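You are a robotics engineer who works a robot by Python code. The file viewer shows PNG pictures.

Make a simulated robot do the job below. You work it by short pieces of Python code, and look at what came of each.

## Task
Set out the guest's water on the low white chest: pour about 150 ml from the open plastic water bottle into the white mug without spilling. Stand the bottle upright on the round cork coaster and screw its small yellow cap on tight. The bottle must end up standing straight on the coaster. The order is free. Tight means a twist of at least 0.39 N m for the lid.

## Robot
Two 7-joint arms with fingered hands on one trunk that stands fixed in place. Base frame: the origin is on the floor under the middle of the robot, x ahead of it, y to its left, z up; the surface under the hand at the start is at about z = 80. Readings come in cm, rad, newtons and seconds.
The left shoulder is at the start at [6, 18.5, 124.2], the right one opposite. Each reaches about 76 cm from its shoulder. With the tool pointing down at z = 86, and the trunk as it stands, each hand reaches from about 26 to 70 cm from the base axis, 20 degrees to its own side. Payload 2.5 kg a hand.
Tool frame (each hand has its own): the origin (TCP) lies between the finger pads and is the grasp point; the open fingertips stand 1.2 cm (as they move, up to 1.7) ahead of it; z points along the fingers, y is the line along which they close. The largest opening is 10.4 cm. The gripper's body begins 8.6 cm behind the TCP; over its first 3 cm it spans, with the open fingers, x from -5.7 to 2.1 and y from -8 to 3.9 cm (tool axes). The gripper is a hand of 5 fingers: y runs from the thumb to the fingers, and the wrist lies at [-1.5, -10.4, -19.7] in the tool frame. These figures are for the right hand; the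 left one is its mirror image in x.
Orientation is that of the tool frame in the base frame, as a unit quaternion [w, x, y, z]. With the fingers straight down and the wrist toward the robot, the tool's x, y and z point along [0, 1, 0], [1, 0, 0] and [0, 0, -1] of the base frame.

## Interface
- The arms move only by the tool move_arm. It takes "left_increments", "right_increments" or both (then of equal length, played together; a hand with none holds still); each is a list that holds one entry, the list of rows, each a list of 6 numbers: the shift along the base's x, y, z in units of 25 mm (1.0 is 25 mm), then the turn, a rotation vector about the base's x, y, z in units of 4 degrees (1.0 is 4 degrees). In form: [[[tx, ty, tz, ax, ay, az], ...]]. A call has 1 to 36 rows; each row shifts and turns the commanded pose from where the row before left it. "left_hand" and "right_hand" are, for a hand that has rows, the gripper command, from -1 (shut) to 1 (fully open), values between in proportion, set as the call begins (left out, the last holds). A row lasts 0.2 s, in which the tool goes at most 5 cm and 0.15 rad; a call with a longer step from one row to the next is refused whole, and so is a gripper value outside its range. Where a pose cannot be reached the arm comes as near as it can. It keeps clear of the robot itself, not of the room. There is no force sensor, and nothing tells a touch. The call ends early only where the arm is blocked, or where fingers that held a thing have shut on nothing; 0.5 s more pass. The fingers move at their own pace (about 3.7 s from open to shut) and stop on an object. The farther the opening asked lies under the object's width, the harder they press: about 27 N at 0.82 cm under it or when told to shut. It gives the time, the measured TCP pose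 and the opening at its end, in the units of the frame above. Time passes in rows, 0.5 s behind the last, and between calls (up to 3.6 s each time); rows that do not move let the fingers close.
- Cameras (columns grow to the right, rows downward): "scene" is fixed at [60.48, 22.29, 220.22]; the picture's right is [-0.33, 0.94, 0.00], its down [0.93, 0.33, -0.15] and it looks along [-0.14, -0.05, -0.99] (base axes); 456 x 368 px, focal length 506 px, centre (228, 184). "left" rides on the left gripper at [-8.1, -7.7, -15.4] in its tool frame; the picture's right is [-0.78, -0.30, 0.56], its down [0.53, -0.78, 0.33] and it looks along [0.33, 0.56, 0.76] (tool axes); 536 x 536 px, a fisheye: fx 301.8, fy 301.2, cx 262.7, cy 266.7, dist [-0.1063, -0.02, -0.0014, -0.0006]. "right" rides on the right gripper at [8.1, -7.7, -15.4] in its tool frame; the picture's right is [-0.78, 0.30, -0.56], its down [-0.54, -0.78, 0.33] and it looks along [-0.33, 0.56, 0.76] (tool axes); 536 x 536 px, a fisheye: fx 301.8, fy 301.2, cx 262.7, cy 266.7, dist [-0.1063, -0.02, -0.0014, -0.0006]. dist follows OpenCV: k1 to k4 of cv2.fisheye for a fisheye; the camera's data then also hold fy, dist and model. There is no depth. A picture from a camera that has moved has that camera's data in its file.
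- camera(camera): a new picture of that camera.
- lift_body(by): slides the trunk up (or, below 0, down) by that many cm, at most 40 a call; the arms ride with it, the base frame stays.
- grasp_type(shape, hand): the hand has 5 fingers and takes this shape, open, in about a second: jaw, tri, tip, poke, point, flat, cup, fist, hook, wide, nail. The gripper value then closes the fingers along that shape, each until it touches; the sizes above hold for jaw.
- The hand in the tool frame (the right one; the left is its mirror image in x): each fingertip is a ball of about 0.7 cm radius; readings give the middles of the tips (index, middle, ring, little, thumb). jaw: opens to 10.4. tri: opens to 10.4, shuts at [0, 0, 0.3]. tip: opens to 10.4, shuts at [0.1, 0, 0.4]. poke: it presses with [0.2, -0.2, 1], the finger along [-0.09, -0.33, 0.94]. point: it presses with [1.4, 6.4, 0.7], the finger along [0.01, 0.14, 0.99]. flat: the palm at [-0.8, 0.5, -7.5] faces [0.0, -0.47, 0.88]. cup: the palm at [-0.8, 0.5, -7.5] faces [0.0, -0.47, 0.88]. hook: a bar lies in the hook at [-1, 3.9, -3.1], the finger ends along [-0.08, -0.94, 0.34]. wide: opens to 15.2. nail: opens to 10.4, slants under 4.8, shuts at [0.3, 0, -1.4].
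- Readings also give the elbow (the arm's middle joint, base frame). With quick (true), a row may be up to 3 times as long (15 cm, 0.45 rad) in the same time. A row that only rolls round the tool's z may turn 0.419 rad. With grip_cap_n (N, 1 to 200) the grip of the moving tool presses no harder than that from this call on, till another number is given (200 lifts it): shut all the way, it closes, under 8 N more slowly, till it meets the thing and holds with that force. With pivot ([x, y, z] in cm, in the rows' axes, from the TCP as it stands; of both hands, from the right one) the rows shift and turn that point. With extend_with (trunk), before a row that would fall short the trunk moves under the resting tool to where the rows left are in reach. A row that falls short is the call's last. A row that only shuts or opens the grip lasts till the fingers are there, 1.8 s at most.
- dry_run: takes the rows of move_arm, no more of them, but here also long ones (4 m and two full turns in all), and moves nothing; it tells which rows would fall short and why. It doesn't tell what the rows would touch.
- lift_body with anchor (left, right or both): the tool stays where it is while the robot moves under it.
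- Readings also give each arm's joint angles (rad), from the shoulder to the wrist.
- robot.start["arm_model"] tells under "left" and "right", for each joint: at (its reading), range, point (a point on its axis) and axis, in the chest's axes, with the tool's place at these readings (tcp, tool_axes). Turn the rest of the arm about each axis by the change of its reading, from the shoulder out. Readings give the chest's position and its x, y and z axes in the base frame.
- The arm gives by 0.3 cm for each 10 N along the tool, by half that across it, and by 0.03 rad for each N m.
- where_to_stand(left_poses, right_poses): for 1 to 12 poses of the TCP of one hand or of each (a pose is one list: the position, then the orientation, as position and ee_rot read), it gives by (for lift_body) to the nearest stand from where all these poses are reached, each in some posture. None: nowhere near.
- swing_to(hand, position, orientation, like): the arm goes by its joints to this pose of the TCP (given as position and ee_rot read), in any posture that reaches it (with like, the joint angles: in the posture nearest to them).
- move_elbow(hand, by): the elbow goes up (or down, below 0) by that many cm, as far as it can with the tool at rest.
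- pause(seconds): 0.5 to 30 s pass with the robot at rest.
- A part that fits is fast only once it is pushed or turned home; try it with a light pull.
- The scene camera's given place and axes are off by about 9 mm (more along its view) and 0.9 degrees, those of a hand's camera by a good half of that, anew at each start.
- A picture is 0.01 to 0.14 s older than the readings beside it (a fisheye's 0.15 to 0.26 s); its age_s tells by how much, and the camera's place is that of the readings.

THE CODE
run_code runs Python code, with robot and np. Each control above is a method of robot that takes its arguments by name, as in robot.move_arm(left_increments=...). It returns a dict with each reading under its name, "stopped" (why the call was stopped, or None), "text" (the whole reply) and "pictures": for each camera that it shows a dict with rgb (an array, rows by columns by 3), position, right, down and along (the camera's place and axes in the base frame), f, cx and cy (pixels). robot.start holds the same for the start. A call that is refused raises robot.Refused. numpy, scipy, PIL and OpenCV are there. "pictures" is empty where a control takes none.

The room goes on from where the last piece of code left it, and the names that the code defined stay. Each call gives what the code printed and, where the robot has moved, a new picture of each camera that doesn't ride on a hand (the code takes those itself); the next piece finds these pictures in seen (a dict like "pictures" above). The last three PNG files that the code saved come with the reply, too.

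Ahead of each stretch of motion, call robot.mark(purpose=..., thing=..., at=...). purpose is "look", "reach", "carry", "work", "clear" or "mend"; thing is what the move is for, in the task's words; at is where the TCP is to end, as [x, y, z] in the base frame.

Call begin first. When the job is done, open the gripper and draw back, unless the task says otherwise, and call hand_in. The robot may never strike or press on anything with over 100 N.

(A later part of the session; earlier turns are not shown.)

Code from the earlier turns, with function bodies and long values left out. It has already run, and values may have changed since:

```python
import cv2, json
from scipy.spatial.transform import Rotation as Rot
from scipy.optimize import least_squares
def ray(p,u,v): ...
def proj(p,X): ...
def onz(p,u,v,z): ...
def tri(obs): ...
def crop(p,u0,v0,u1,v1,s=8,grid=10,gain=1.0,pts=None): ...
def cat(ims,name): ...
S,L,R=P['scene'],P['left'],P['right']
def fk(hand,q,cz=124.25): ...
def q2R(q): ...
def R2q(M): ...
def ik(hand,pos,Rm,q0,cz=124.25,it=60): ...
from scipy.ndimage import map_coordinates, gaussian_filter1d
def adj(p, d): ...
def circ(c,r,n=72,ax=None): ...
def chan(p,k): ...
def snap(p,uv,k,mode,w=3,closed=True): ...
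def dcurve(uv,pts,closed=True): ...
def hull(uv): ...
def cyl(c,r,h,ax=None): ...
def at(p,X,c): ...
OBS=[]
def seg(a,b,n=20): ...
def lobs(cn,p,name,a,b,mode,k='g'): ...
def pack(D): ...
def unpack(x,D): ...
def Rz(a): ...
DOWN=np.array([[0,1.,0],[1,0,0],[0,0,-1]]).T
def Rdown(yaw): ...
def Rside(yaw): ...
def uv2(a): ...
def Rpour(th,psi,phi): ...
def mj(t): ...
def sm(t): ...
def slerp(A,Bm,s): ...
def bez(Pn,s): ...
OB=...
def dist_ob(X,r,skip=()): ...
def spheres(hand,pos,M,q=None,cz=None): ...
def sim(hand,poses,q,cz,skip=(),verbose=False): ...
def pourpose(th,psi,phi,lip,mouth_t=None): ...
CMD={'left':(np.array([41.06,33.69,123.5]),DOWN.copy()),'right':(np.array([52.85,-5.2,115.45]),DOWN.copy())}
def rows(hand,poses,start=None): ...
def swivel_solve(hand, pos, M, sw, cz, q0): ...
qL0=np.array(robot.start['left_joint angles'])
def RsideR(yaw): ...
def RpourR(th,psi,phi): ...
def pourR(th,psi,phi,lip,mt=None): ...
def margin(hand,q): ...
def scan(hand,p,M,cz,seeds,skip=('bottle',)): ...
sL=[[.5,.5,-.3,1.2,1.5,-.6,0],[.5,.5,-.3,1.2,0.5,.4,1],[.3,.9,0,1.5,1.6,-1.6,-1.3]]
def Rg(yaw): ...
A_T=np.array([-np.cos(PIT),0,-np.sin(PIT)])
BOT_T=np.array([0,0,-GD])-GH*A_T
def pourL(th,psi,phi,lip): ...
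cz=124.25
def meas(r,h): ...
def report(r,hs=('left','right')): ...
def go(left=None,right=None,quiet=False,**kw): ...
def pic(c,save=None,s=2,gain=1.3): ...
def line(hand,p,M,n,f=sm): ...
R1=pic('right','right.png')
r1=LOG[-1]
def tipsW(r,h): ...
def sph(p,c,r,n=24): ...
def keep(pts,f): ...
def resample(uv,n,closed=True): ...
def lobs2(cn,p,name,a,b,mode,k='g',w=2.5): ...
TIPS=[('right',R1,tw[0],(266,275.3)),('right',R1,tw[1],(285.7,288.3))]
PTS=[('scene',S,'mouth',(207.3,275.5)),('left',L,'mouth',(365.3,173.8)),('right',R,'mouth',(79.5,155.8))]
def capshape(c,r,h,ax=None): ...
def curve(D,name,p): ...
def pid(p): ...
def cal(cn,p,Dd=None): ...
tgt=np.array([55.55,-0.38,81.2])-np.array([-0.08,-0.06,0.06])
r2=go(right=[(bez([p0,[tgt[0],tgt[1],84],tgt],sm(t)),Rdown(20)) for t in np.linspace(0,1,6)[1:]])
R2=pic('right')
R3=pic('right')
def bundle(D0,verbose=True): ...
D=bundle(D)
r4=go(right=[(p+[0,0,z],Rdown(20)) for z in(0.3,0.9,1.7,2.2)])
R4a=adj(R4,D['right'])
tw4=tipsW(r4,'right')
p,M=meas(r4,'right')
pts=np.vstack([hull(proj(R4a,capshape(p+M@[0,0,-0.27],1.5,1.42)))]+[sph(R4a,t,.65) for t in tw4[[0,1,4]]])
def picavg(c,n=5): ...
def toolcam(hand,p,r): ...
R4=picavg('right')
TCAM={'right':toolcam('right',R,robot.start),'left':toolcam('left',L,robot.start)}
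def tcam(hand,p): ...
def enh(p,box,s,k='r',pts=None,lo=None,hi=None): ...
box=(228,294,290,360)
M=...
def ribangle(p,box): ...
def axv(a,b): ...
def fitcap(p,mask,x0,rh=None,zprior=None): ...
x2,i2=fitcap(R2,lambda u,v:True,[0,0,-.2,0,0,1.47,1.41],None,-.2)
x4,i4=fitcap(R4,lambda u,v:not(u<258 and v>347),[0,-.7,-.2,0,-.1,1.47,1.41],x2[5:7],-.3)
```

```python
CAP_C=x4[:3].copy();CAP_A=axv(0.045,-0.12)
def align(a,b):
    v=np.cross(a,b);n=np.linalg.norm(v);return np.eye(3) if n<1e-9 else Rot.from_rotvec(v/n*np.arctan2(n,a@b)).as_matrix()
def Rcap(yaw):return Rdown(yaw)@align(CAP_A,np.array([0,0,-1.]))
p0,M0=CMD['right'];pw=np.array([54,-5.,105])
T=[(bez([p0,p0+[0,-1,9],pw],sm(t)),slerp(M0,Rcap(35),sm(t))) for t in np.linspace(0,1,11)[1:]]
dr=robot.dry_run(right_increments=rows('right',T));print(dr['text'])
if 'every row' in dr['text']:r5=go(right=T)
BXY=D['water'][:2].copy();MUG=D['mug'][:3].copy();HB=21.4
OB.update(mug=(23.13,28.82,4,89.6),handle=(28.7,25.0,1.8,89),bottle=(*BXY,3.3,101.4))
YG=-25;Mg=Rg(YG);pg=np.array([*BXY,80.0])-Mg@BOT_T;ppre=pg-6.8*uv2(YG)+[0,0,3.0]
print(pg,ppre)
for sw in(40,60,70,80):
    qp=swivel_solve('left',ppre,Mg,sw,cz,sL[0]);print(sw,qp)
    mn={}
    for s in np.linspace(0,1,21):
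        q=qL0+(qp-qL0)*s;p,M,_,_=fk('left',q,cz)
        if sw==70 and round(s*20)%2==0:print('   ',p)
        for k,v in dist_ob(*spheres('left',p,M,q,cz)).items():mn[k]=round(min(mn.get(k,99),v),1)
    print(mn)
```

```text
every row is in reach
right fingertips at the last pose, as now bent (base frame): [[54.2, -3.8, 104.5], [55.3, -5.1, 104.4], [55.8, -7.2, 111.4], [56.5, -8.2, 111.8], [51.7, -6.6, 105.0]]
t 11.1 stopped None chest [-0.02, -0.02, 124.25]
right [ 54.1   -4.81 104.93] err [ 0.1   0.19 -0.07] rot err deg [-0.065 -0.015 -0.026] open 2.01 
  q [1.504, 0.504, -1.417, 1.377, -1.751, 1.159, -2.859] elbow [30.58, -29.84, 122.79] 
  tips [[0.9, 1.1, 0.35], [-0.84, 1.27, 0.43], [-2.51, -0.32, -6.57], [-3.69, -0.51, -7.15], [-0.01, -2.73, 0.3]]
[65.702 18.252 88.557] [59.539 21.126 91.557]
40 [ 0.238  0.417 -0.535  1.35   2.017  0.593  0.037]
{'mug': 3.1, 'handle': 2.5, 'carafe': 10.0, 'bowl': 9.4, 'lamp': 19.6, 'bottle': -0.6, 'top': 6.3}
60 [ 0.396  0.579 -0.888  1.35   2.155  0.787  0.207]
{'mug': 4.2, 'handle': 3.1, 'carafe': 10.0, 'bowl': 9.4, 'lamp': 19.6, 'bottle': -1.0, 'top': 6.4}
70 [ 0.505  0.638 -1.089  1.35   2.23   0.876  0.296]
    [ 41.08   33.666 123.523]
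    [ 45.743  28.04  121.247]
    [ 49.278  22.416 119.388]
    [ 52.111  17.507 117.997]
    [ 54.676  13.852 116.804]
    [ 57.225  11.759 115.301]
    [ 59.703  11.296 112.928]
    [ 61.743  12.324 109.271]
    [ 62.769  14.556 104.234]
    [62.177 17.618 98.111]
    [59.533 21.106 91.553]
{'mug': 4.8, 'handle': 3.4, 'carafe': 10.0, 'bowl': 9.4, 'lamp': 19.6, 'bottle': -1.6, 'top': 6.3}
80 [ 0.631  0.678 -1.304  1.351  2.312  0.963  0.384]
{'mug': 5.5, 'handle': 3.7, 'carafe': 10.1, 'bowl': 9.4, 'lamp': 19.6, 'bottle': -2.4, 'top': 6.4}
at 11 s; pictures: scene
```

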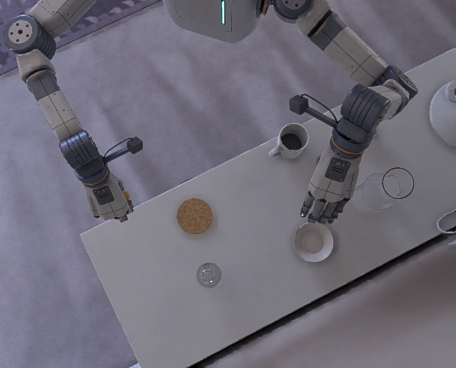

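```python
def swingsim(qa,qb,show=False):
    mn={};Pp=[]
    for s in np.linspace(0,1,21):
        q=qa+(qb-qa)*s;p,M,_,_=fk('left',q,cz);Pp.append(p)
        for k,v in dist_ob(*spheres('left',p,M,q,cz)).items():mn[k]=round(min(mn.get(k,99),v),1)
    Pp=np.array(Pp)
    if show:print(Pp[::4])
    return mn,np.linalg.norm(np.diff(Pp,axis=0),axis=1).sum()
for YG in(-25,-35,-45):
    Mg=Rg(YG);pg=np.array([*BXY,80.0])-Mg@BOT_T;ppre=pg-6.8*uv2(YG)+[0,0,3.0]
    for sw in(0,15,30,45):
        qp=swivel_solve('left',ppre,Mg,sw,cz,[.2,.3,-.3,1.35,-.3,-.5,2])
        if qp is None:print(YG,sw,None);continue
        print(YG,sw,qp,swingsim(qL0,qp,sw==30))
        print('      ->',sim('left',[(ppre+(pg-ppre)*s,Mg) for s in np.linspace(0,1,6)],qp,cz,['bottle']))
    p0=CMD['left'][0]
    T1=[(bez([p0,[48,31,116],ppre-3*uv2(YG)+[0,0,6],ppre],sm(t)),slerp(DOWN,Mg,sm(t*1.05))) for t in np.linspace(0,1,19)[1:]]+[(ppre+(pg-ppre)*s,Mg) for s in np.linspace(0,1,6)[1:]]
    print('cart',sim('left',T1[:18],qL0,cz),sim('left',T1,qL0,cz)[0],robot.dry_run(left_increments=rows('left',T1))['text'][:200])
```

```text
-25 0 [ 0.134  0.006  0.047  1.351 -1.252 -0.176  2.735] ({'mug': 3.9, 'handle': 2.7, 'carafe': 10.3, 'bowl': 9.4, 'lamp': 19.6, 'bottle': 0.1, 'top': 6.4}, np.float64(55.472081061983495))
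      -> (array([ 0.407,  0.147, -0.353,  0.912, -1.442, -0.409,  2.982]), np.float64(0.359), np.float64(0.02), {'mug': 3.9, 'handle': 2.7, 'carafe': 23.9, 'bowl': 9.4, 'lamp': 36.5, 'top': 3.4})
-25 15 [ 0.143  0.167 -0.161  1.35  -1.256 -0.335  2.948] ({'mug': 2.9, 'handle': 2.2, 'carafe': 10.2, 'bowl': 9.4, 'lamp': 19.6, 'bottle': 0.1, 'top': 6.4}, np.float64(54.04551735222368))
      -> (array([ 0.407,  0.147, -0.353,  0.912, -1.442, -0.409,  2.982]), np.float64(0.359), np.float64(0.02), {'mug': 2.9, 'handle': 2.2, 'carafe': 23.9, 'bowl': 9.4, 'lamp': 34.1, 'top': 3.4})
-25 30 None
-25 45 None
cart (array([ 0.161, -0.162,  0.27 ,  1.35 ,  0.012, -0.035,  1.254]), np.float64(0.0), np.float64(0.07), {'mug': 5.1, 'handle': 3.4, 'carafe': 11.6, 'bowl': 9.4, 'lamp': 16.5, 'bottle': 3.4, 'top': 6.4}) [ 0.478 -0.183  0.386  0.794 -0.042  0.23   1.173] left hand would fall short: row 20, 21, 22, 23 (row 20: joint 7 at its end (1 is at the shoulder); short by 0.7 cm and 0.0 rad; another posture of the arm reaches the last pose; with extend_with the r
-35 0 [ 0.177  0.035  0.186  1.296  1.266 -0.152  0.183] ({'mug': 2.6, 'handle': 1.8, 'carafe': 10.3, 'bowl': 8.7, 'lamp': 19.6, 'bottle': 1.2, 'top': 6.4}, np.float64(51.46905328377456))
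      -> (array([ 0.508,  0.254, -0.539,  0.788,  1.258,  0.336,  0.762]), np.float64(0.0), np.float64(0.45), {'mug': 2.2, 'handle': 1.6, 'carafe': 20.4, 'bowl': 8.6, 'lamp': 32.5, 'top': 3.4})
-35 15 [ 0.164  0.189 -0.023  1.293 -0.347 -0.028  2.004] ({'mug': 2.2, 'handle': 1.8, 'carafe': 10.2, 'bowl': 8.6, 'lamp': 19.6, 'bottle': 0.2, 'top': 6.4}, np.float64(51.715682229716656))
      -> (array([ 0.457, -0.023,  0.179,  0.788, -0.469,  0.207,  1.812]), np.float64(0.0), np.float64(0.38), {'mug': 2.2, 'handle': 1.5, 'carafe': 20.4, 'bowl': 8.6, 'lamp': 33.3, 'top': 3.4})
-35 30 None
-35 45 None
cart (array([ 0.164,  0.159,  0.018,  1.292,  0.703, -0.036,  0.914]), np.float64(0.0), np.float64(0.07), {'mug': 2.2, 'handle': 1.8, 'carafe': 11.5, 'bowl': 8.6, 'lamp': 16.8, 'bottle': 3.4, 'top': 6.4}) [ 0.461  0.141 -0.23   0.788  0.722  0.23   1.01 ] every row is in reach
left fingertips at the last pose, as now bent (base frame): [[69.2, 22.6, 89.1], [69.1, 22.8, 87.4], [68.6, 23.3, 85.8], [66.7, 24.2, 84.6], [62.4, 13.1, 88.5]]
-45 0 [ 0.271  0.086  0.299  1.155  1.528 -0.437 -0.123] ({'mug': 2.4, 'handle': 2.1, 'carafe': 10.4, 'bowl': 7.4, 'lamp': 19.6, 'bottle': 2.1, 'top': 6.3}, np.float64(49.97775657739883))
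      -> (array([ 0.545, -0.036,  0.469,  0.687,  1.774, -0.47 , -0.706]), np.float64(0.0), np.float64(0.37), {'mug': 2.4, 'handle': 2.0, 'carafe': 16.4, 'bowl': 7.5, 'lamp': 36.0, 'top': 3.4})
-45 15 [ 0.244  0.224  0.08   1.154  1.772 -0.293 -0.15 ] ({'mug': 2.4, 'handle': 2.3, 'carafe': 10.2, 'bowl': 7.4, 'lamp': 19.6, 'bottle': 1.1, 'top': 6.3}, np.float64(49.99842086384645))
      -> (array([ 0.527,  0.007,  0.336,  0.687,  1.934, -0.423, -0.737]), np.float64(0.0), np.float64(0.41), {'mug': 2.4, 'handle': 2.0, 'carafe': 16.4, 'bowl': 7.5, 'lamp': 32.7, 'top': 3.4})
[[ 41.08   33.666 123.523]
 [ 54.168  35.093 121.99 ]
 [ 62.789  38.345 118.918]
 [ 66.561  38.712 113.497]
 [ 66.254  33.267 104.532]
 [ 60.61   22.656  91.489]]
-45 30 [ 0.249  0.365 -0.145  1.153 -0.851  0.16   2.685] ({'mug': 2.9, 'handle': 2.8, 'carafe': 10.1, 'bowl': 7.4, 'lamp': 19.6, 'bottle': 1.4, 'top': 6.3}, np.float64(58.36952767782786))
      -> (array([ 0.509,  0.084,  0.111,  0.687, -0.882,  0.352,  2.297]), np.float64(0.0), np.float64(0.31), {'mug': 2.7, 'handle': 2.2, 'carafe': 16.3, 'bowl': 7.5, 'lamp': 29.4, 'top': 3.4})
-45 45 [ 0.287  0.498 -0.371  1.155  0.302  0.117  1.735] ({'mug': 3.5, 'handle': 3.8, 'carafe': 10.0, 'bowl': 7.5, 'lamp': 19.6, 'bottle': 0.8, 'top': 6.4}, np.float64(48.988537943227634))
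      -> (array([ 0.542,  0.272, -0.449,  0.688,  0.248,  0.287,  1.689]), np.float64(0.0), np.float64(0.65), {'mug': 3.3, 'handle': 2.9, 'carafe': 15.4, 'bowl': 7.5, 'lamp': 27.0, 'top': 3.4})
cart (array([ 0.25 ,  0.175,  0.158,  1.156,  1.67 , -0.345, -0.125]), np.float64(0.0), np.float64(0.07), {'mug': 2.4, 'handle': 2.2, 'carafe': 11.2, 'bowl': 7.5, 'lamp': 17.1, 'bottle': 3.4, 'top': 6.4}) [ 0.533 -0.009  0.383  0.687  1.875 -0.44  -0.723] every row is in reach
left fingertips at the last pose, as now bent (base frame): [[69.8, 21.7, 89.1], [69.7, 21.9, 87.4], [69.3, 22.5, 85.8], [67.6, 23.8, 84.6], [61.4, 13.6, 88.5]]
at 11 s; pictures: scene
```

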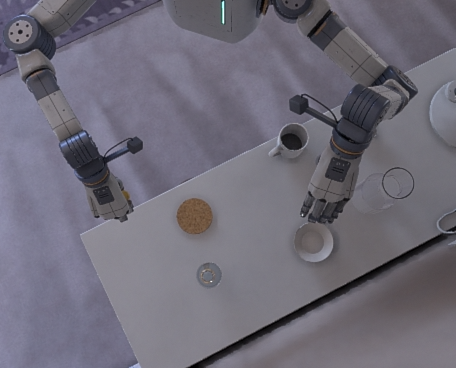

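```python
def sil2prof(pa,uvs,bot,ax):
    out=[]
    for u,v in uvs:
        o,d=ray(pa,u,v);n=np.cross(d,ax);n/=np.linalg.norm(n)
        sol=np.linalg.solve(np.stack([d,-ax,n],1),bot-o);out.append((round(sol[1],2),round(abs(sol[2]),2)))
    return np.array(out)
R1a=cal('right',R1)
print(sil2prof(R1a,[(141.5,130),(148,112),(157.5,88),(180.5,47),(190,36),(197,27.5),(204,20.5),(220,11.5),(241,1.5)],np.array([*BXY,80]),np.array([0,0,1.])).T)
print(sil2prof(R1a,[(198,134),(210,117),(224,99),(246,74),(261,56),(266,43),(271,28),(277,12),(281,6)],np.array([*BXY,80]),np.array([0,0,1.])).T)
PROF=np.array([[0,2.6],[.5,3.1],[1,3.25],[13.2,3.25],[14,3.15],[18.6,1.45],[19.4,1.3],[19.6,1.6],[20.1,1.5],[20.2,1.3],[21.4,1.3]])
def botpts(p,M,n=24):
    a=M@A_T;b=p+M@BOT_T
    return np.vstack([circ(b+h*a,np.interp(h,*PROF.T),n,a) for h in np.r_[np.arange(0,21.4,.7),19.6,21.4]])
def botclear(T):
    mn={}
    for p,M in T:
        X=botpts(p,M)
        for k,v in dist_ob(X,np.zeros(len(X)),['bottle']).items():mn[k]=round(min(mn.get(k,99),v),1)
    return mn
YG=-46;Mg=Rg(YG);pg=np.array([*BXY,80.0])-Mg@BOT_T;ppre=pg-6.8*uv2(YG)+[0,0,4.0]
p0=CMD['left'][0]
T1=[(bez([p0,[48,30,116],ppre-2.5*uv2(YG)+[0,0,6],ppre],sm(t)),slerp(DOWN,Mg,sm(t*1.05))) for t in np.linspace(0,1,23)[1:]]
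print(np.abs(np.linalg.norm(np.array(rows('left',T1)[0])[:,3:],axis=1)).max()*4)
o=sim('left',T1,qL0,cz);print(o);qg=sim('left',[(ppre+(pg-ppre)*s,Mg) for s in np.linspace(0,1,6)],o[0],cz)[0]
def carry(psi,phi,th,lip,n=30):
    pe,Me=pourL(th,psi,phi,lip)
    return [(bez([pg,pg+[0,0,11],[48,8,102],pe+[3,-9,6],pe],t),slerp(Mg,Me,sm((t-.08)/.97)/sm(.92/.97))) for t in np.linspace(0,1,n+1)[1:]]
for psi,phi in[(-150,105),(-160,100),(-160,108),(-170,100)]:
    lip=MUG+[0,0,3]-1.4*uv2(psi)
    T2=carry(psi,phi,62,lip+[0,0,5]);T3=[pourL(th,psi,phi,lip+[0,0,np.interp(th,[62,76,88],[5,0,-1])]) for th in range(64,92,2)]
    print(psi,phi,sim('left',T2+T3,qg,cz,['bottle']),botclear(T2[4:]+T3))
    print(robot.dry_run(left_increments=rows('left',T1[1::2]+[(pg,Mg)]+T2[1::2]+T3[1::3]))['text'].split('\n')[0])
```

```text
[[-0.34  2.39  5.72 11.01 12.45 13.57 14.53 15.99 17.83]
 [ 2.81  2.96  3.19  3.3   3.16  3.13  3.03  2.45  1.72]]
[[ 2.06  4.7   7.34 10.85 13.21 14.61 16.23 18.11 18.96]
 [ 3.04  3.07  3.14  3.28  3.2   2.73  2.08  1.35  1.15]]
6.401572152504006
(array([ 0.25 ,  0.199,  0.142,  1.188,  1.603, -0.354, -0.026]), np.float64(0.0), np.float64(0.06), {'mug': 2.9, 'handle': 3.0, 'carafe': 11.1, 'bowl': 8.1, 'lamp': 17.2, 'bottle': 3.4, 'top': 7.4})
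-150 105 (array([-0.285,  1.252,  0.114,  1.872,  1.416, -1.122, -0.926]), np.float64(0.0), np.float64(0.33), {'mug': 4.6, 'handle': 3.8, 'carafe': 4.6, 'bowl': 7.1, 'lamp': 12.8, 'top': 4.8}) {'mug': 1.4, 'handle': 4.0, 'carafe': 10.1, 'bowl': 2.2, 'lamp': 34.5, 'top': 5.5}
every row is in reach
-160 100 (array([-0.146,  1.19 ,  0.024,  1.818,  1.516, -1.171, -1.148]), np.float64(0.0), np.float64(0.28), {'mug': 4.6, 'handle': 3.8, 'carafe': 5.1, 'bowl': 9.3, 'lamp': 13.1, 'top': 4.8}) {'mug': 1.4, 'handle': 3.3, 'carafe': 13.2, 'bowl': 2.7, 'lamp': 36.0, 'top': 5.5}
every row is in reach
-160 108 (array([ 0.029,  1.255, -0.198,  1.869,  1.398, -1.188, -0.998]), np.float64(0.0), np.float64(0.24), {'mug': 4.6, 'handle': 3.8, 'carafe': 7.0, 'bowl': 9.2, 'lamp': 13.3, 'top': 4.8}) {'mug': 1.4, 'handle': 3.3, 'carafe': 13.2, 'bowl': 2.7, 'lamp': 36.0, 'top': 5.5}
every row is in reach
-170 100 (array([ 0.041,  1.149, -0.137,  1.801,  1.521, -1.256, -1.262]), np.float64(0.0), np.float64(0.22), {'mug': 4.6, 'handle': 3.8, 'carafe': 6.9, 'bowl': 8.6, 'lamp': 13.7, 'top': 4.8}) {'mug': 1.4, 'handle': 2.3, 'carafe': 15.6, 'bowl': 4.4, 'lamp': 36.8, 'top': 5.5}
every row is in reach
at 11 s; pictures: scene
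```

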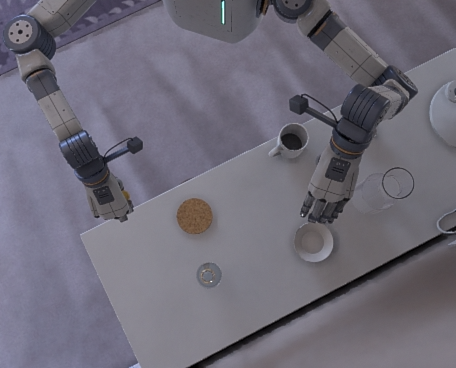

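```python
robot.mark(purpose='reach',thing='open plastic water bottle',at=[float(x) for x in pg])
r6=go(left=T1,left_hand=1)
L1=picavg('left');L1a=cal('left',L1)
pts=np.vstack([curve(D,n,L1a)[0] for n in('coaster','labtop','labbot','side','back')]+[proj(L1a,circ([*BXY,101.4],1.25,24))]+[sph(L1a,t,.65) for t in tipsW(r6,'left')])
crop(L1,0,0,536,536,2,grid=50,gain=1.3,pts=pts).save('left.png')
R5=picavg('right');crop(R5,0,0,536,536,2,grid=50,gain=1.3).save('right.png')
```

```text
t 15.9 stopped None chest [-0.02, -0.02, 124.24]
left [60.79 22.76 92.49] err [ 0.103  0.026 -0.067] rot err deg [ 0.107  0.088 -0.035] open 10.38 
  q [0.36, 0.623, -0.59, 1.175, 1.031, 0.176, 1.192] elbow [15.53, 33.3, 103.73] 
  tips [[-0.64, 5.73, 0.25], [1.22, 5.88, 0.43], [2.84, 6.0, -0.01], [4.25, 5.61, -2.0], [0.02, -5.93, 0.19]]
at 16 s; pictures: scene, left.png, right.png
```

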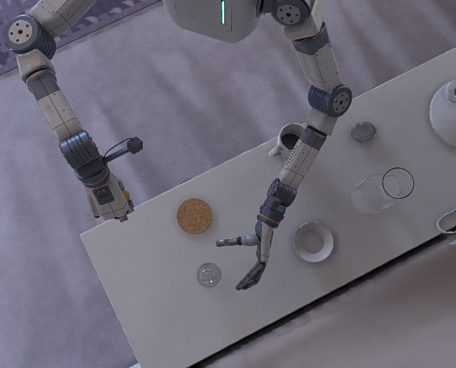

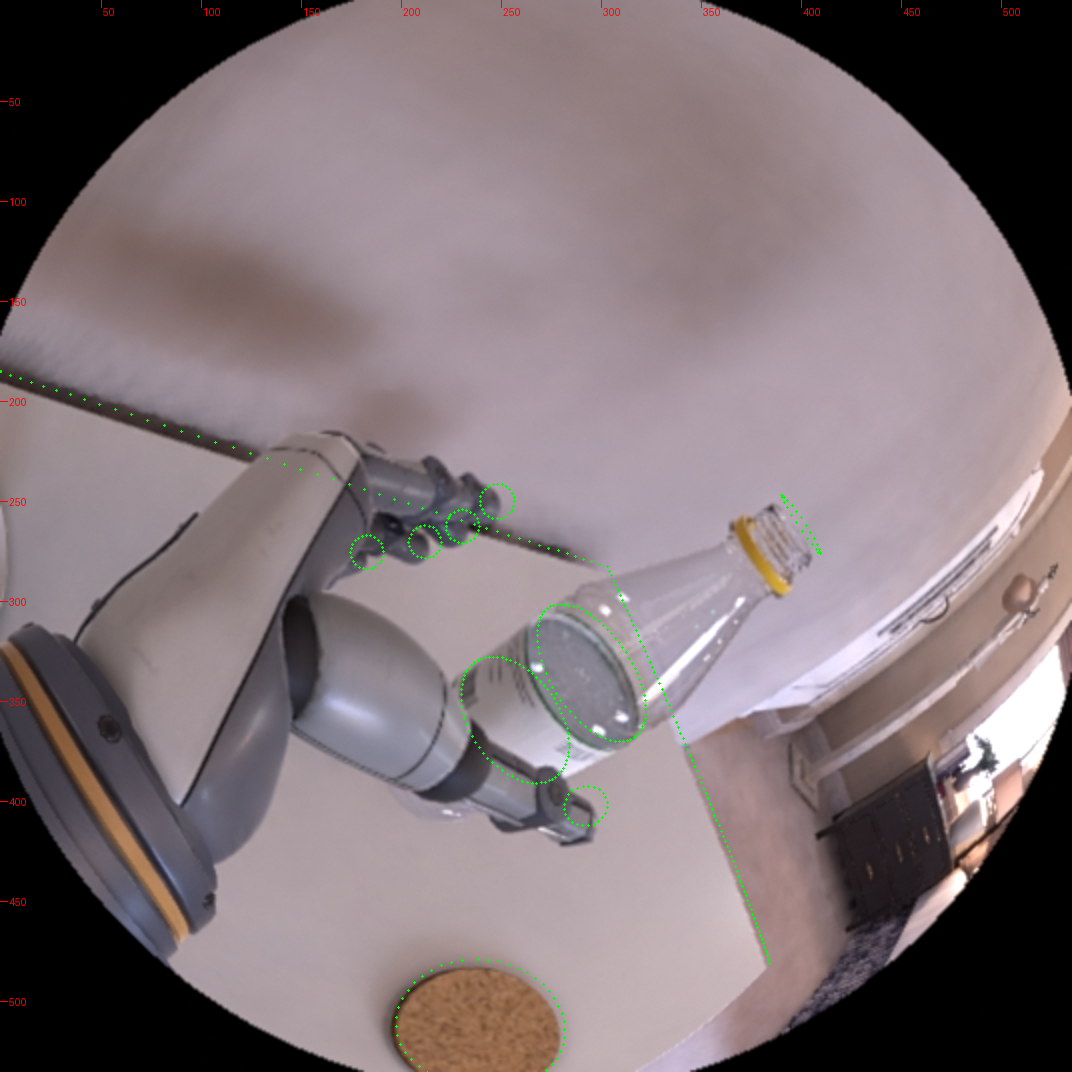

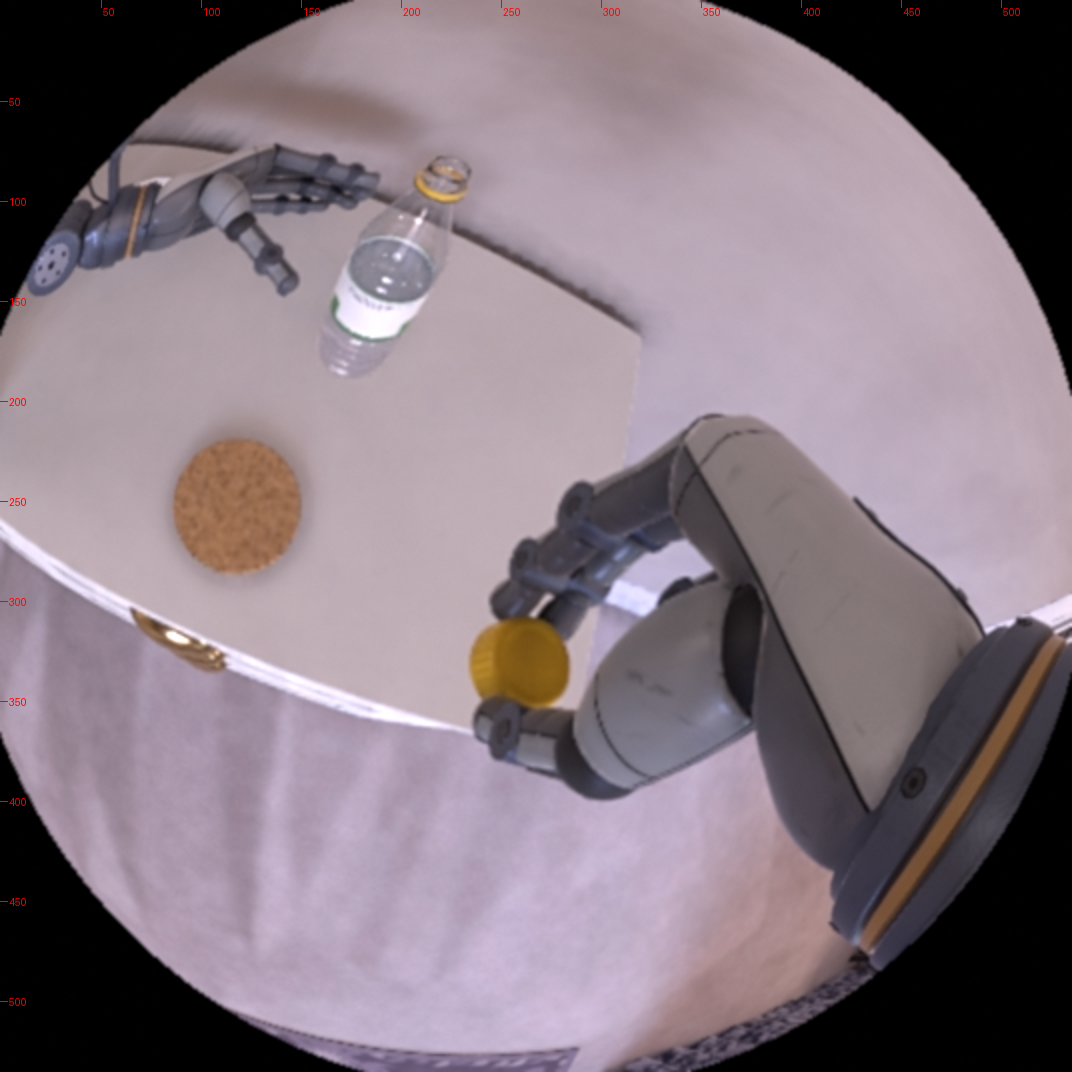

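```python
crop(L1,215,235,420,400,6,gain=1.3).save('a.png')
crop(L1,170,215,265,295,10,gain=1.6,pts=pts).save('b.png')
R5a=cal('right',R5)
pts5=np.vstack([curve(D,n,R5a)[0] for n in('coaster','labtop','labbot','side','back')]+[proj(R5a,circ([*BXY,101.4],1.25,24))]+[sph(R5a,t,.65) for t in tipsW(r6,'left')])
crop(R5,120,65,250,200,8,gain=1.2,pts=pts5).save('c.png')
```

```text
at 16 s; pictures: a.png, b.png, c.png
```

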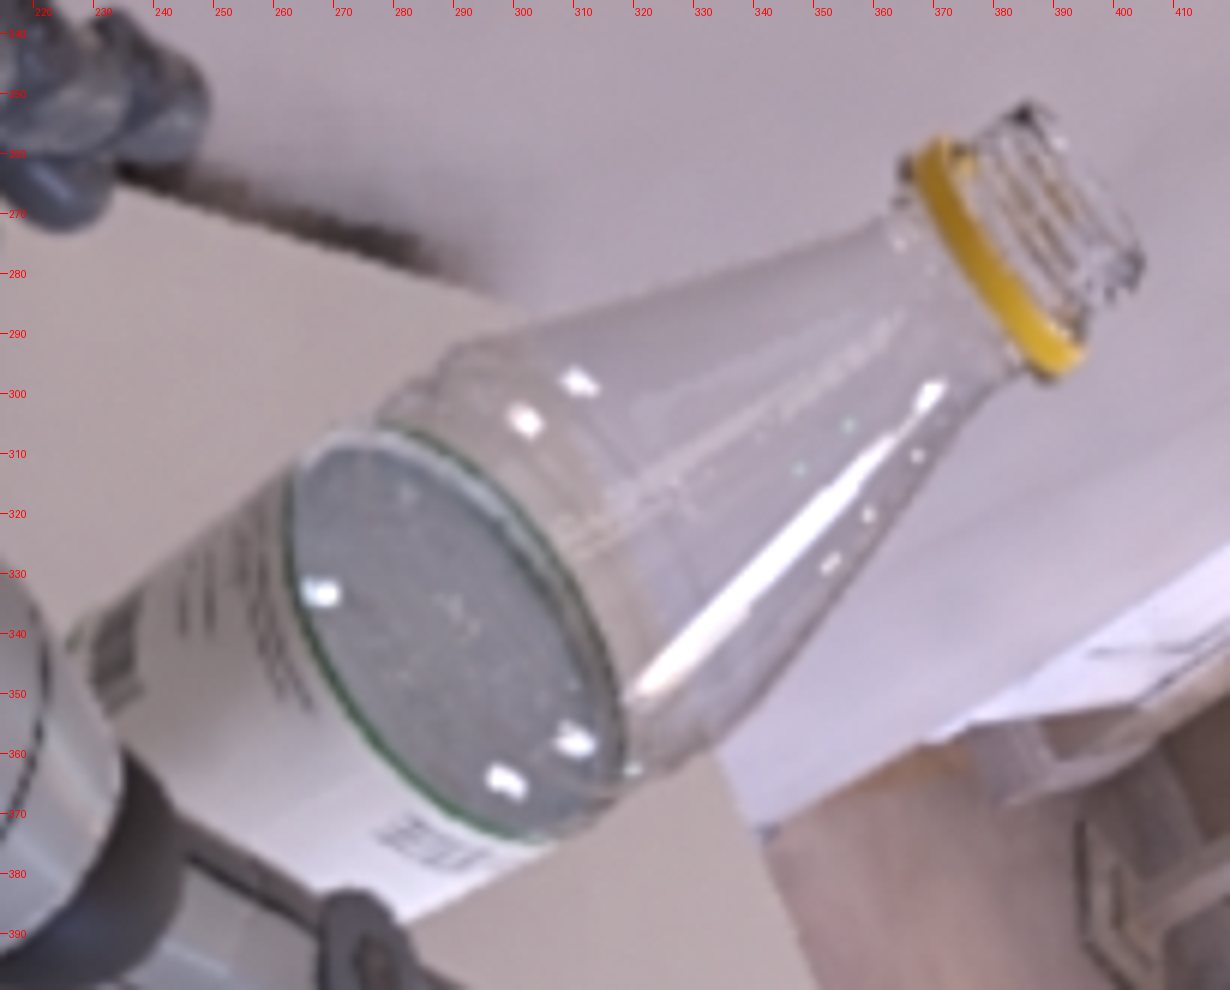

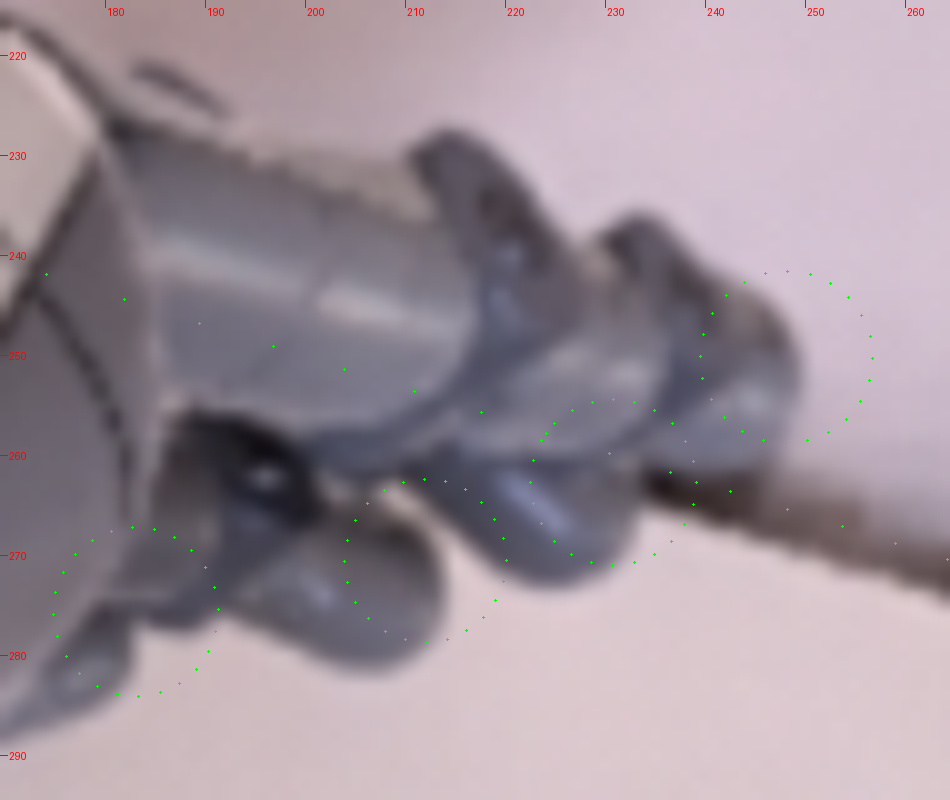

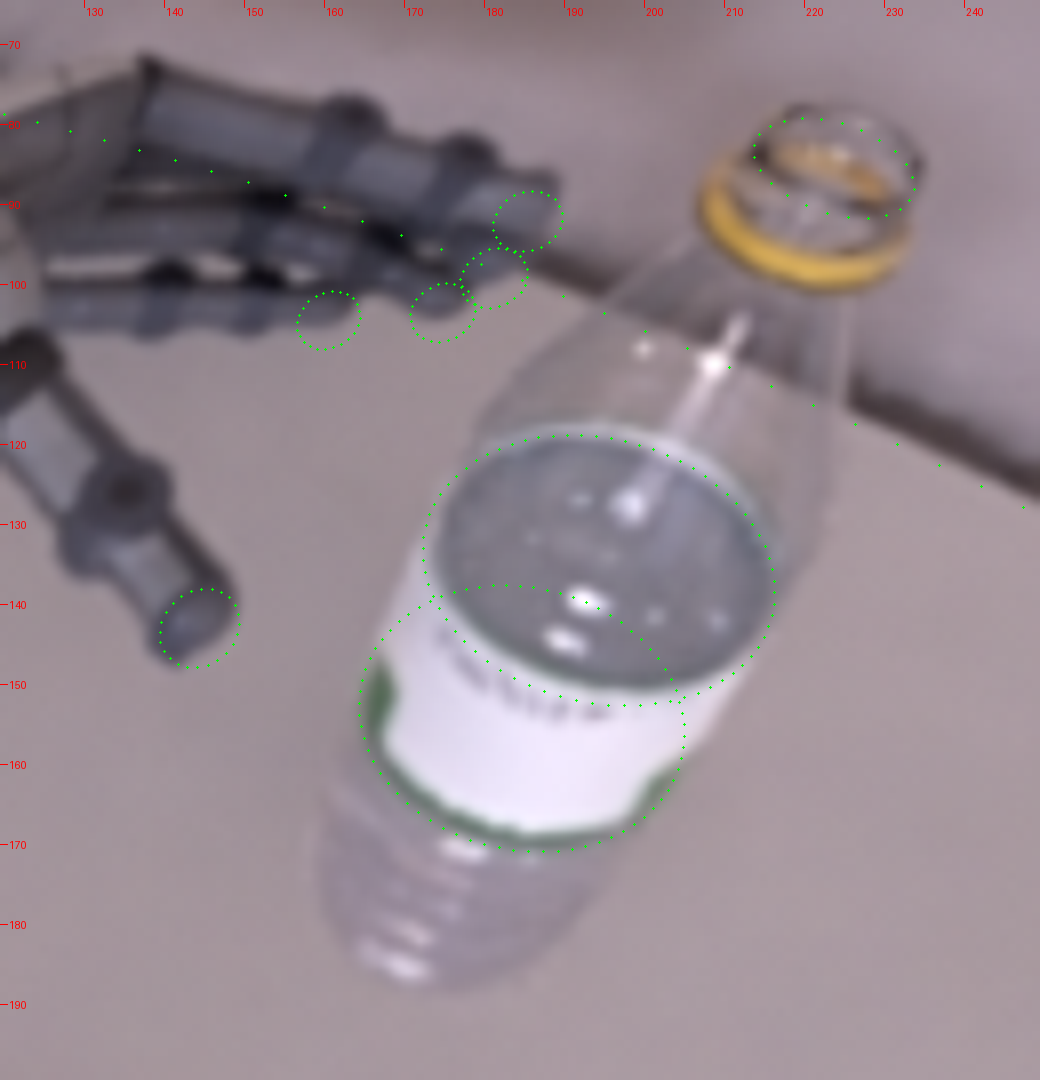

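```python
def poly(p,pp,k,mode,n=16,w=2,closed=False):return snap(p,resample(np.array(pp,float),n,closed),k,mode,w,closed)
OBS[:]=[o for o in OBS if not(o[2]=='water' and o[0]!='scene')]
OBS.append(('left',L1,'labtop',poly(L1,[(263,315),(262.3,325),(265,338),(272,352),(283,365),(293,371.5),(303,374)],'g','dark',20)))
OBS.append(('left',L1,'labtop',poly(L1,[(279,305.7),(290,310),(301,319),(311,333),(316.5,346),(318,357)],'g','dark',16,1.3)))
OBS.append(('left',L1,'water',poly(L1,[(266,313),(270,309.7),(276,309),(284,311),(292,316),(299,322)],'g','abs',14,1.3)))
OBS.append(('left',L1,'coaster',keep(snap(L1,resample(curve(D,'coaster',L1a)[0],48)+[-2,3],'b','up',4),lambda u,v:v<528)))
lobs2('left',L1,'back',(120,229),(5,192),'abs');lobs2('left',L1,'back',(285,281),(238,267),'abs');lobs2('left',L1,'side',(343,380),(381,475),'abs','g')
OBS.append(('right',R5,'coaster',snap(R5,resample(curve(D,'coaster',R5a)[0],48)+[0,-1],'b','up',4)))
OBS.append(('right',R5,'labbot',poly(R5,[(167,160),(172,165),(180,168.5),(189,169.5),(197,168)],'g','dark',12)))
lobs2('right',R5,'back',(315,166),(232,120),'abs');lobs2('right',R5,'side',(320,172),(312,228),'abs','rb')
twl=tipsW(r6,'left')
# fingertips in the camera's own tool frame
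def tipsC(hand,p,tips):
    t=TCAM[hand];Mt=np.stack([t['right'],t['down'],t['along']],1);Mw=np.stack([p['right'],p['down'],p['along']],1)
    return p['position']+(np.array(tips)-t['position'])@Mt@Mw.T
for pp,rr in[(L,robot.start),(L1,r6)]:print(toolcam('left',pp,rr)['position'])
print(Mg.T@(L1['position']-ppre),toolcam('right',R5,r6)['position'])
TCAM['right']['position']=np.array([8.3,-7.72,-15.38])
tl=tipsC('left',L1,[[-.62,5.85,.28],[1.13,5.9,.41],[2.8,6,0]])
TIPS+= [('left',L1,tl[0],(240.5,252.8)),('left',L1,tl[1],(224.8,264.7)),('left',L1,tl[2],(205.8,273.8))]
PTS+=[('left',L1,'mouth',(395,266.3)),('right',R5,'mouth',(224.3,84.2))]
D=bundle(D)
L1a=cal('left',L1);BXY=D['water'][:2].copy();b0=np.array([*BXY,80.]);Z=np.array([0,0,1.])
print(sil2prof(L1a,[(227,339),(245,324.5),(265,310),(280,300),(286.5,297),(290,293),(296,290),(310,286),(330,280.5),(350,274.5),(361,270.5),(365.5,261),(372,257),(378,257.5),(385.5,251.5)],b0,Z).T)
print(sil2prof(L1a,[(284,387),(306,375),(316,370),(320,366),(326,364),(334,358.5),(343,350),(355,334),(367,316),(377,302),(383,297),(388,298.5),(395.5,293.5),(397,287),(405,279)],b0,Z).T)
pts=np.vstack([curve(D,n,L1a)[0] for n in('water','labtop')]+[proj(L1a,circ([*BXY,D['mouth'][0]],1.25,24))])
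crop(L1,215,235,420,400,6,gain=1.3,pts=pts).save('a.png')
enh(L1,(255,298,325,382),12,'rb').save('b.png')
```

```text
[ -8.027  -7.66  -15.333]
[ -7.958  -7.734 -15.664]
[ -7.937  -7.635 -15.585] [  8.248  -7.673 -15.347]
zt [79.912] +- [0.076]
coaster [50.904  9.618  5.011  0.381] +- [0.1   0.062 0.018 0.068]
cap [55.433 -0.328  1.468  1.397] +- [0.098 0.069 0.016 0.062]
mug [23.342 28.738 89.527  3.789] +- [0.199 0.113 0.674 0.047]
carafe [ 30.807  53.996 105.102   3.593] +- [0.159 0.155 0.202 0.025]
water [64.541 18.827 90.791  3.098] +- [0.106 0.063 0.118 0.066]
corner [ 65.648 -19.009   2.359  45.028] +- [0.17  0.112 0.003 0.125]
scene [0.099 0.163 0.122 0.009 0.004 0.02 ] +- [0.401 0.409 0.256 0.003 0.003 0.003]
left [ 0.412 -0.187 -0.247  0.004  0.002 -0.003] +- [0.075 0.07  0.134 0.003 0.002 0.002]
right [ 0.176  0.108  0.032 -0.005 -0.009  0.001] +- [0.073 0.07  0.116 0.002 0.002 0.003]
label [91.087 86.391  3.25 ] +- [0.08  0.088 0.02 ]
mouth [101.133] +- [0.083]
p0 [-0.023  0.024 -0.006 -0.002 -0.001 -0.002] +- [0.051 0.052 0.048 0.002 0.002 0.002]
p1 [-0.02   0.016  0.024 -0.002 -0.001 -0.   ] +- [0.049 0.048 0.049 0.002 0.002 0.002]
p2 [-0.015 -0.027  0.034  0.002  0.002  0.006] +- [0.04  0.042 0.043 0.002 0.002 0.002]
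p3 [ 0.029 -0.015 -0.066  0.002 -0.001 -0.002] +- [0.042 0.041 0.049 0.002 0.002 0.002]
p4 [ 0.057 -0.013  0.007  0.002  0.002  0.001] +- [0.059 0.046 0.048 0.002 0.002 0.002]
p5 [-0.009  0.042 -0.002 -0.003 -0.001 -0.001] +- [0.045 0.056 0.044 0.002 0.002 0.002]
s:coaster:0.20 l:coaster:0.15 r:coaster:0.28 s:cap:0.28 l:cap:0.26 r:cap:0.41 s:mug:0.28 l:mug:0.30 s:carafe:0.21 l:carafe:0.26 s:water:0.33 s:front:0.51 r:front:0.53 l:front:0.64 s:side:0.20 r:side:0.91 l:side:0.35 s:back:0.23 r:back:0.18 l:back:0.28 r:coaster:0.55 r:cap:0.34 r:front:2.15 r:back:0.11 r:back:0.26 r:side:0.78 r:labtop:0.22 r:labbot:0.12 r:labbot:0.33 l:labbot:0.89 r:coaster:0.65 r:cap:0.44 r:back:0.27 l:labtop:0.24 l:labtop:0.24 l:water:0.38 l:coaster:0.19 l:back:0.12 l:back:0.16 l:side:0.20 r:coaster:0.33 r:labbot:0.24 r:back:0.14 r:side:0.22
[array([-0.491, -0.75 ]), array([1.842, 0.347]), array([ 0.319, -0.691]), array([-0.427,  0.204]), array([-0.629, -0.212])]
[[ 5.6   8.26 10.74 12.39 12.99 13.44 13.99 15.08 16.57 18.06 18.9  19.58 20.14 20.47 21.17]
 [ 3.18  3.27  3.24  3.16  3.04  3.12  3.02  2.62  2.05  1.51  1.26  1.59  1.53  1.24  1.24]]
[[ 8.09 10.6  11.64 12.12 12.67 13.49 14.47 15.91 17.4  18.58 19.15 19.41 20.07 20.42 21.23]
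 [ 3.23  3.17  3.2   3.07  3.16  3.1   2.88  2.32  1.69  1.27  1.23  1.53  1.57  1.26  1.15]]
at 16 s; pictures: a.png, b.png
```

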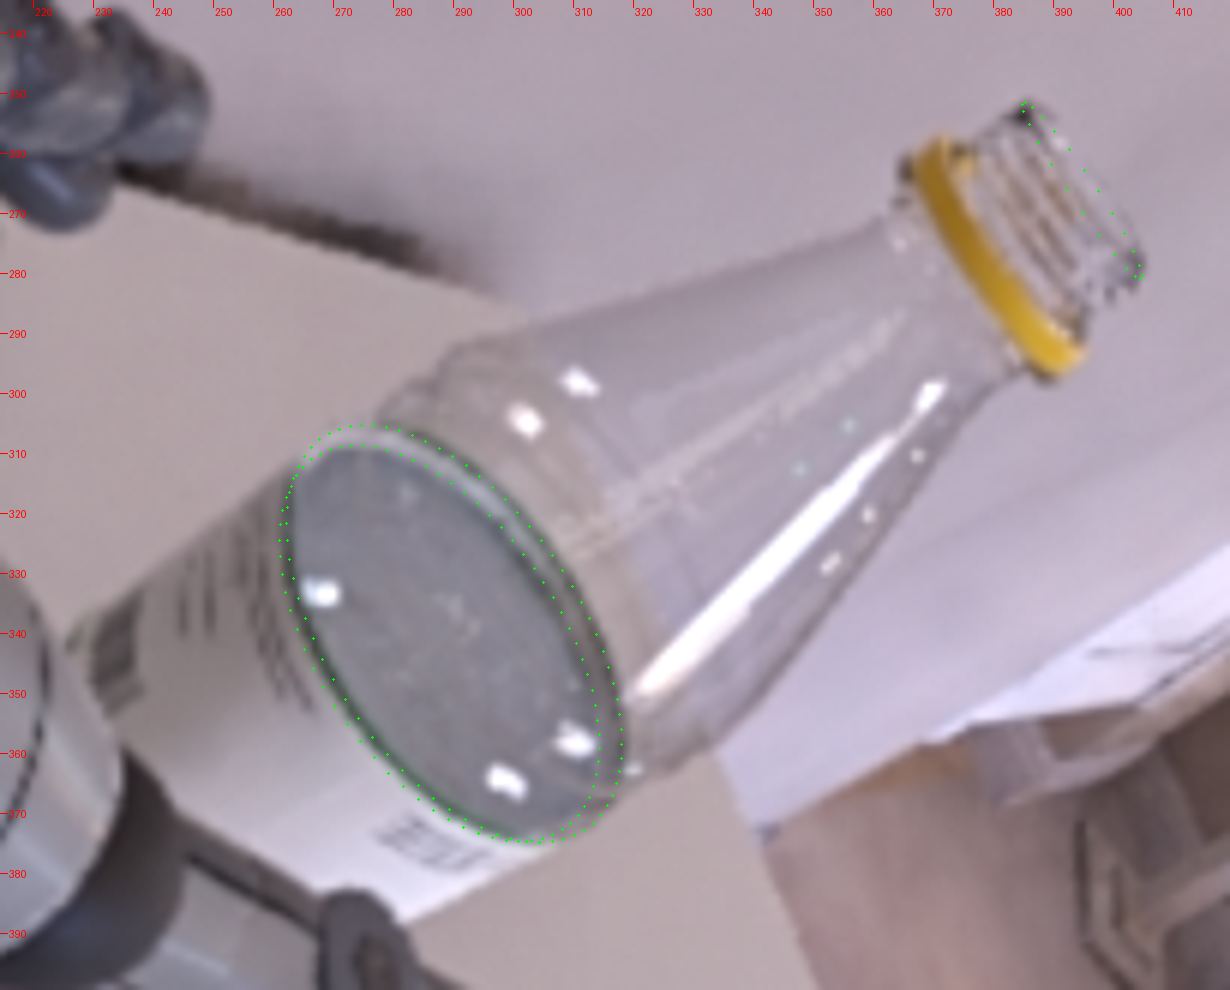

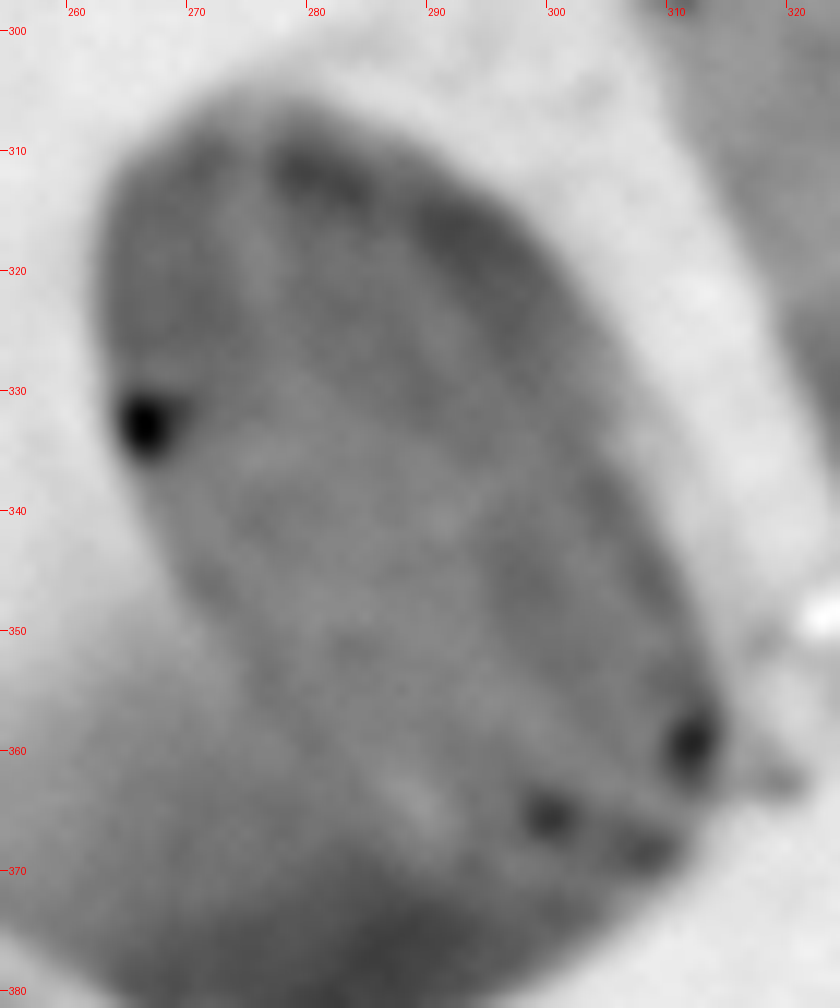

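```python
HB=21.2
PROF=np.array([[0,2.6],[.5,3.0],[1.2,3.18],[12.9,3.22],[13.5,3.12],[14.2,2.95],[15.1,2.62],[18.6,1.28],[19.2,1.24],[19.4,1.6],[20.1,1.55],[20.2,1.27],[21.2,1.25]])
INN=np.array([[0.15,2.55],[.5,2.92],[1.2,3.1],[12.9,3.12],[13.5,3.03],[14.2,2.86],[15.1,2.53],[18.6,1.17],[19.2,1.09],[21.2,1.09]])
hs=np.linspace(.15,21.2,600);rs=np.interp(hs,*INN.T);dh=hs[1]-hs[0]
def vol_level(h):return float((np.pi*rs**2)[hs<h].sum()*dh)
def vol_tilt(th,head=0,com=False):
    t=np.radians(th);y=-1.09+((HB-hs)*np.cos(t)+head)/np.sin(t);y=np.clip(y/rs,-1,1)
    A=rs**2*(np.pi/2+np.arcsin(y)+y*np.sqrt(1-y*y))
    return (A.sum()*dh,(A*hs).sum()/A.sum()) if com else float(A.sum()*dh)
V0=vol_level(10.85);print(V0,vol_level(21.2))
print([(th,round(V0-vol_tilt(th)),round(vol_tilt(th,com=True)[1],1)) for th in range(72,91,1)])
pg=np.array([*BXY,80.0])-Mg@BOT_T
T=[(bez([ppre,ppre+2.5*uv2(YG)+[0,0,-2.2],pg],sm(t)),Mg) for t in np.linspace(0,1,8)[1:]]
dr=robot.dry_run(left_increments=rows('left',T));print(dr['text'])
if 'every row' in dr['text']:
    r7=go(left=T,left_hand=0.8)
    L2=picavg('left');L2a=cal('left',L2)
    pts=np.vstack([curve(D,n,L2a)[0] for n in('coaster','labtop','labbot')]+[proj(L2a,circ([*BXY,101.15],1.25,24))])
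    crop(L2,170,170,450,450,4,grid=20,gain=1.3,pts=pts).save('a.png')
    crop(picavg('scene'),170,215,280,310,9,gain=1.4).save('b.png')
```

```text
321.4411495747824 490.63997469459804
[(72, -122, np.float64(7.8)), (73, -115, np.float64(7.7)), (74, -108, np.float64(7.6)), (75, -99, np.float64(7.5)), (76, -89, np.float64(7.5)), (77, -77, np.float64(7.4)), (78, -63, np.float64(7.3)), (79, -47, np.float64(7.3)), (80, -28, np.float64(7.2)), (81, -8, np.float64(7.2)), (82, 13, np.float64(7.2)), (83, 35, np.float64(7.3)), (84, 57, np.float64(7.3)), (85, 80, np.float64(7.4)), (86, 103, np.float64(7.4)), (87, 126, np.float64(7.5)), (88, 148, np.float64(7.6)), (89, 170, np.float64(7.8)), (90, 192, np.float64(7.9))]
every row is in reach
left fingertips at the last pose, as now bent (base frame): [[70.0, 21.6, 89.1], [69.9, 21.8, 87.4], [69.5, 22.4, 85.8], [67.8, 23.7, 84.6], [61.4, 13.6, 88.5]]
t 17.8 stopped None chest [-0.02, -0.02, 124.24]
left [65.61 17.94 88.58] err [0.111 0.105 0.023] rot err deg [ 0.1    0.107 -0.247] open 9.17 
  q [0.661, 0.374, -0.916, 0.63, 0.902, 0.393, 1.442] elbow [22.8, 27.18, 104.51] 
  tips [[-0.64, 5.41, 0.4], [1.09, 5.35, 0.48], [2.74, 5.46, -0.05], [4.28, 5.37, -1.68], [-0.02, -5.46, 0.32]]
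at 18 s; pictures: scene, a.png, b.png
```

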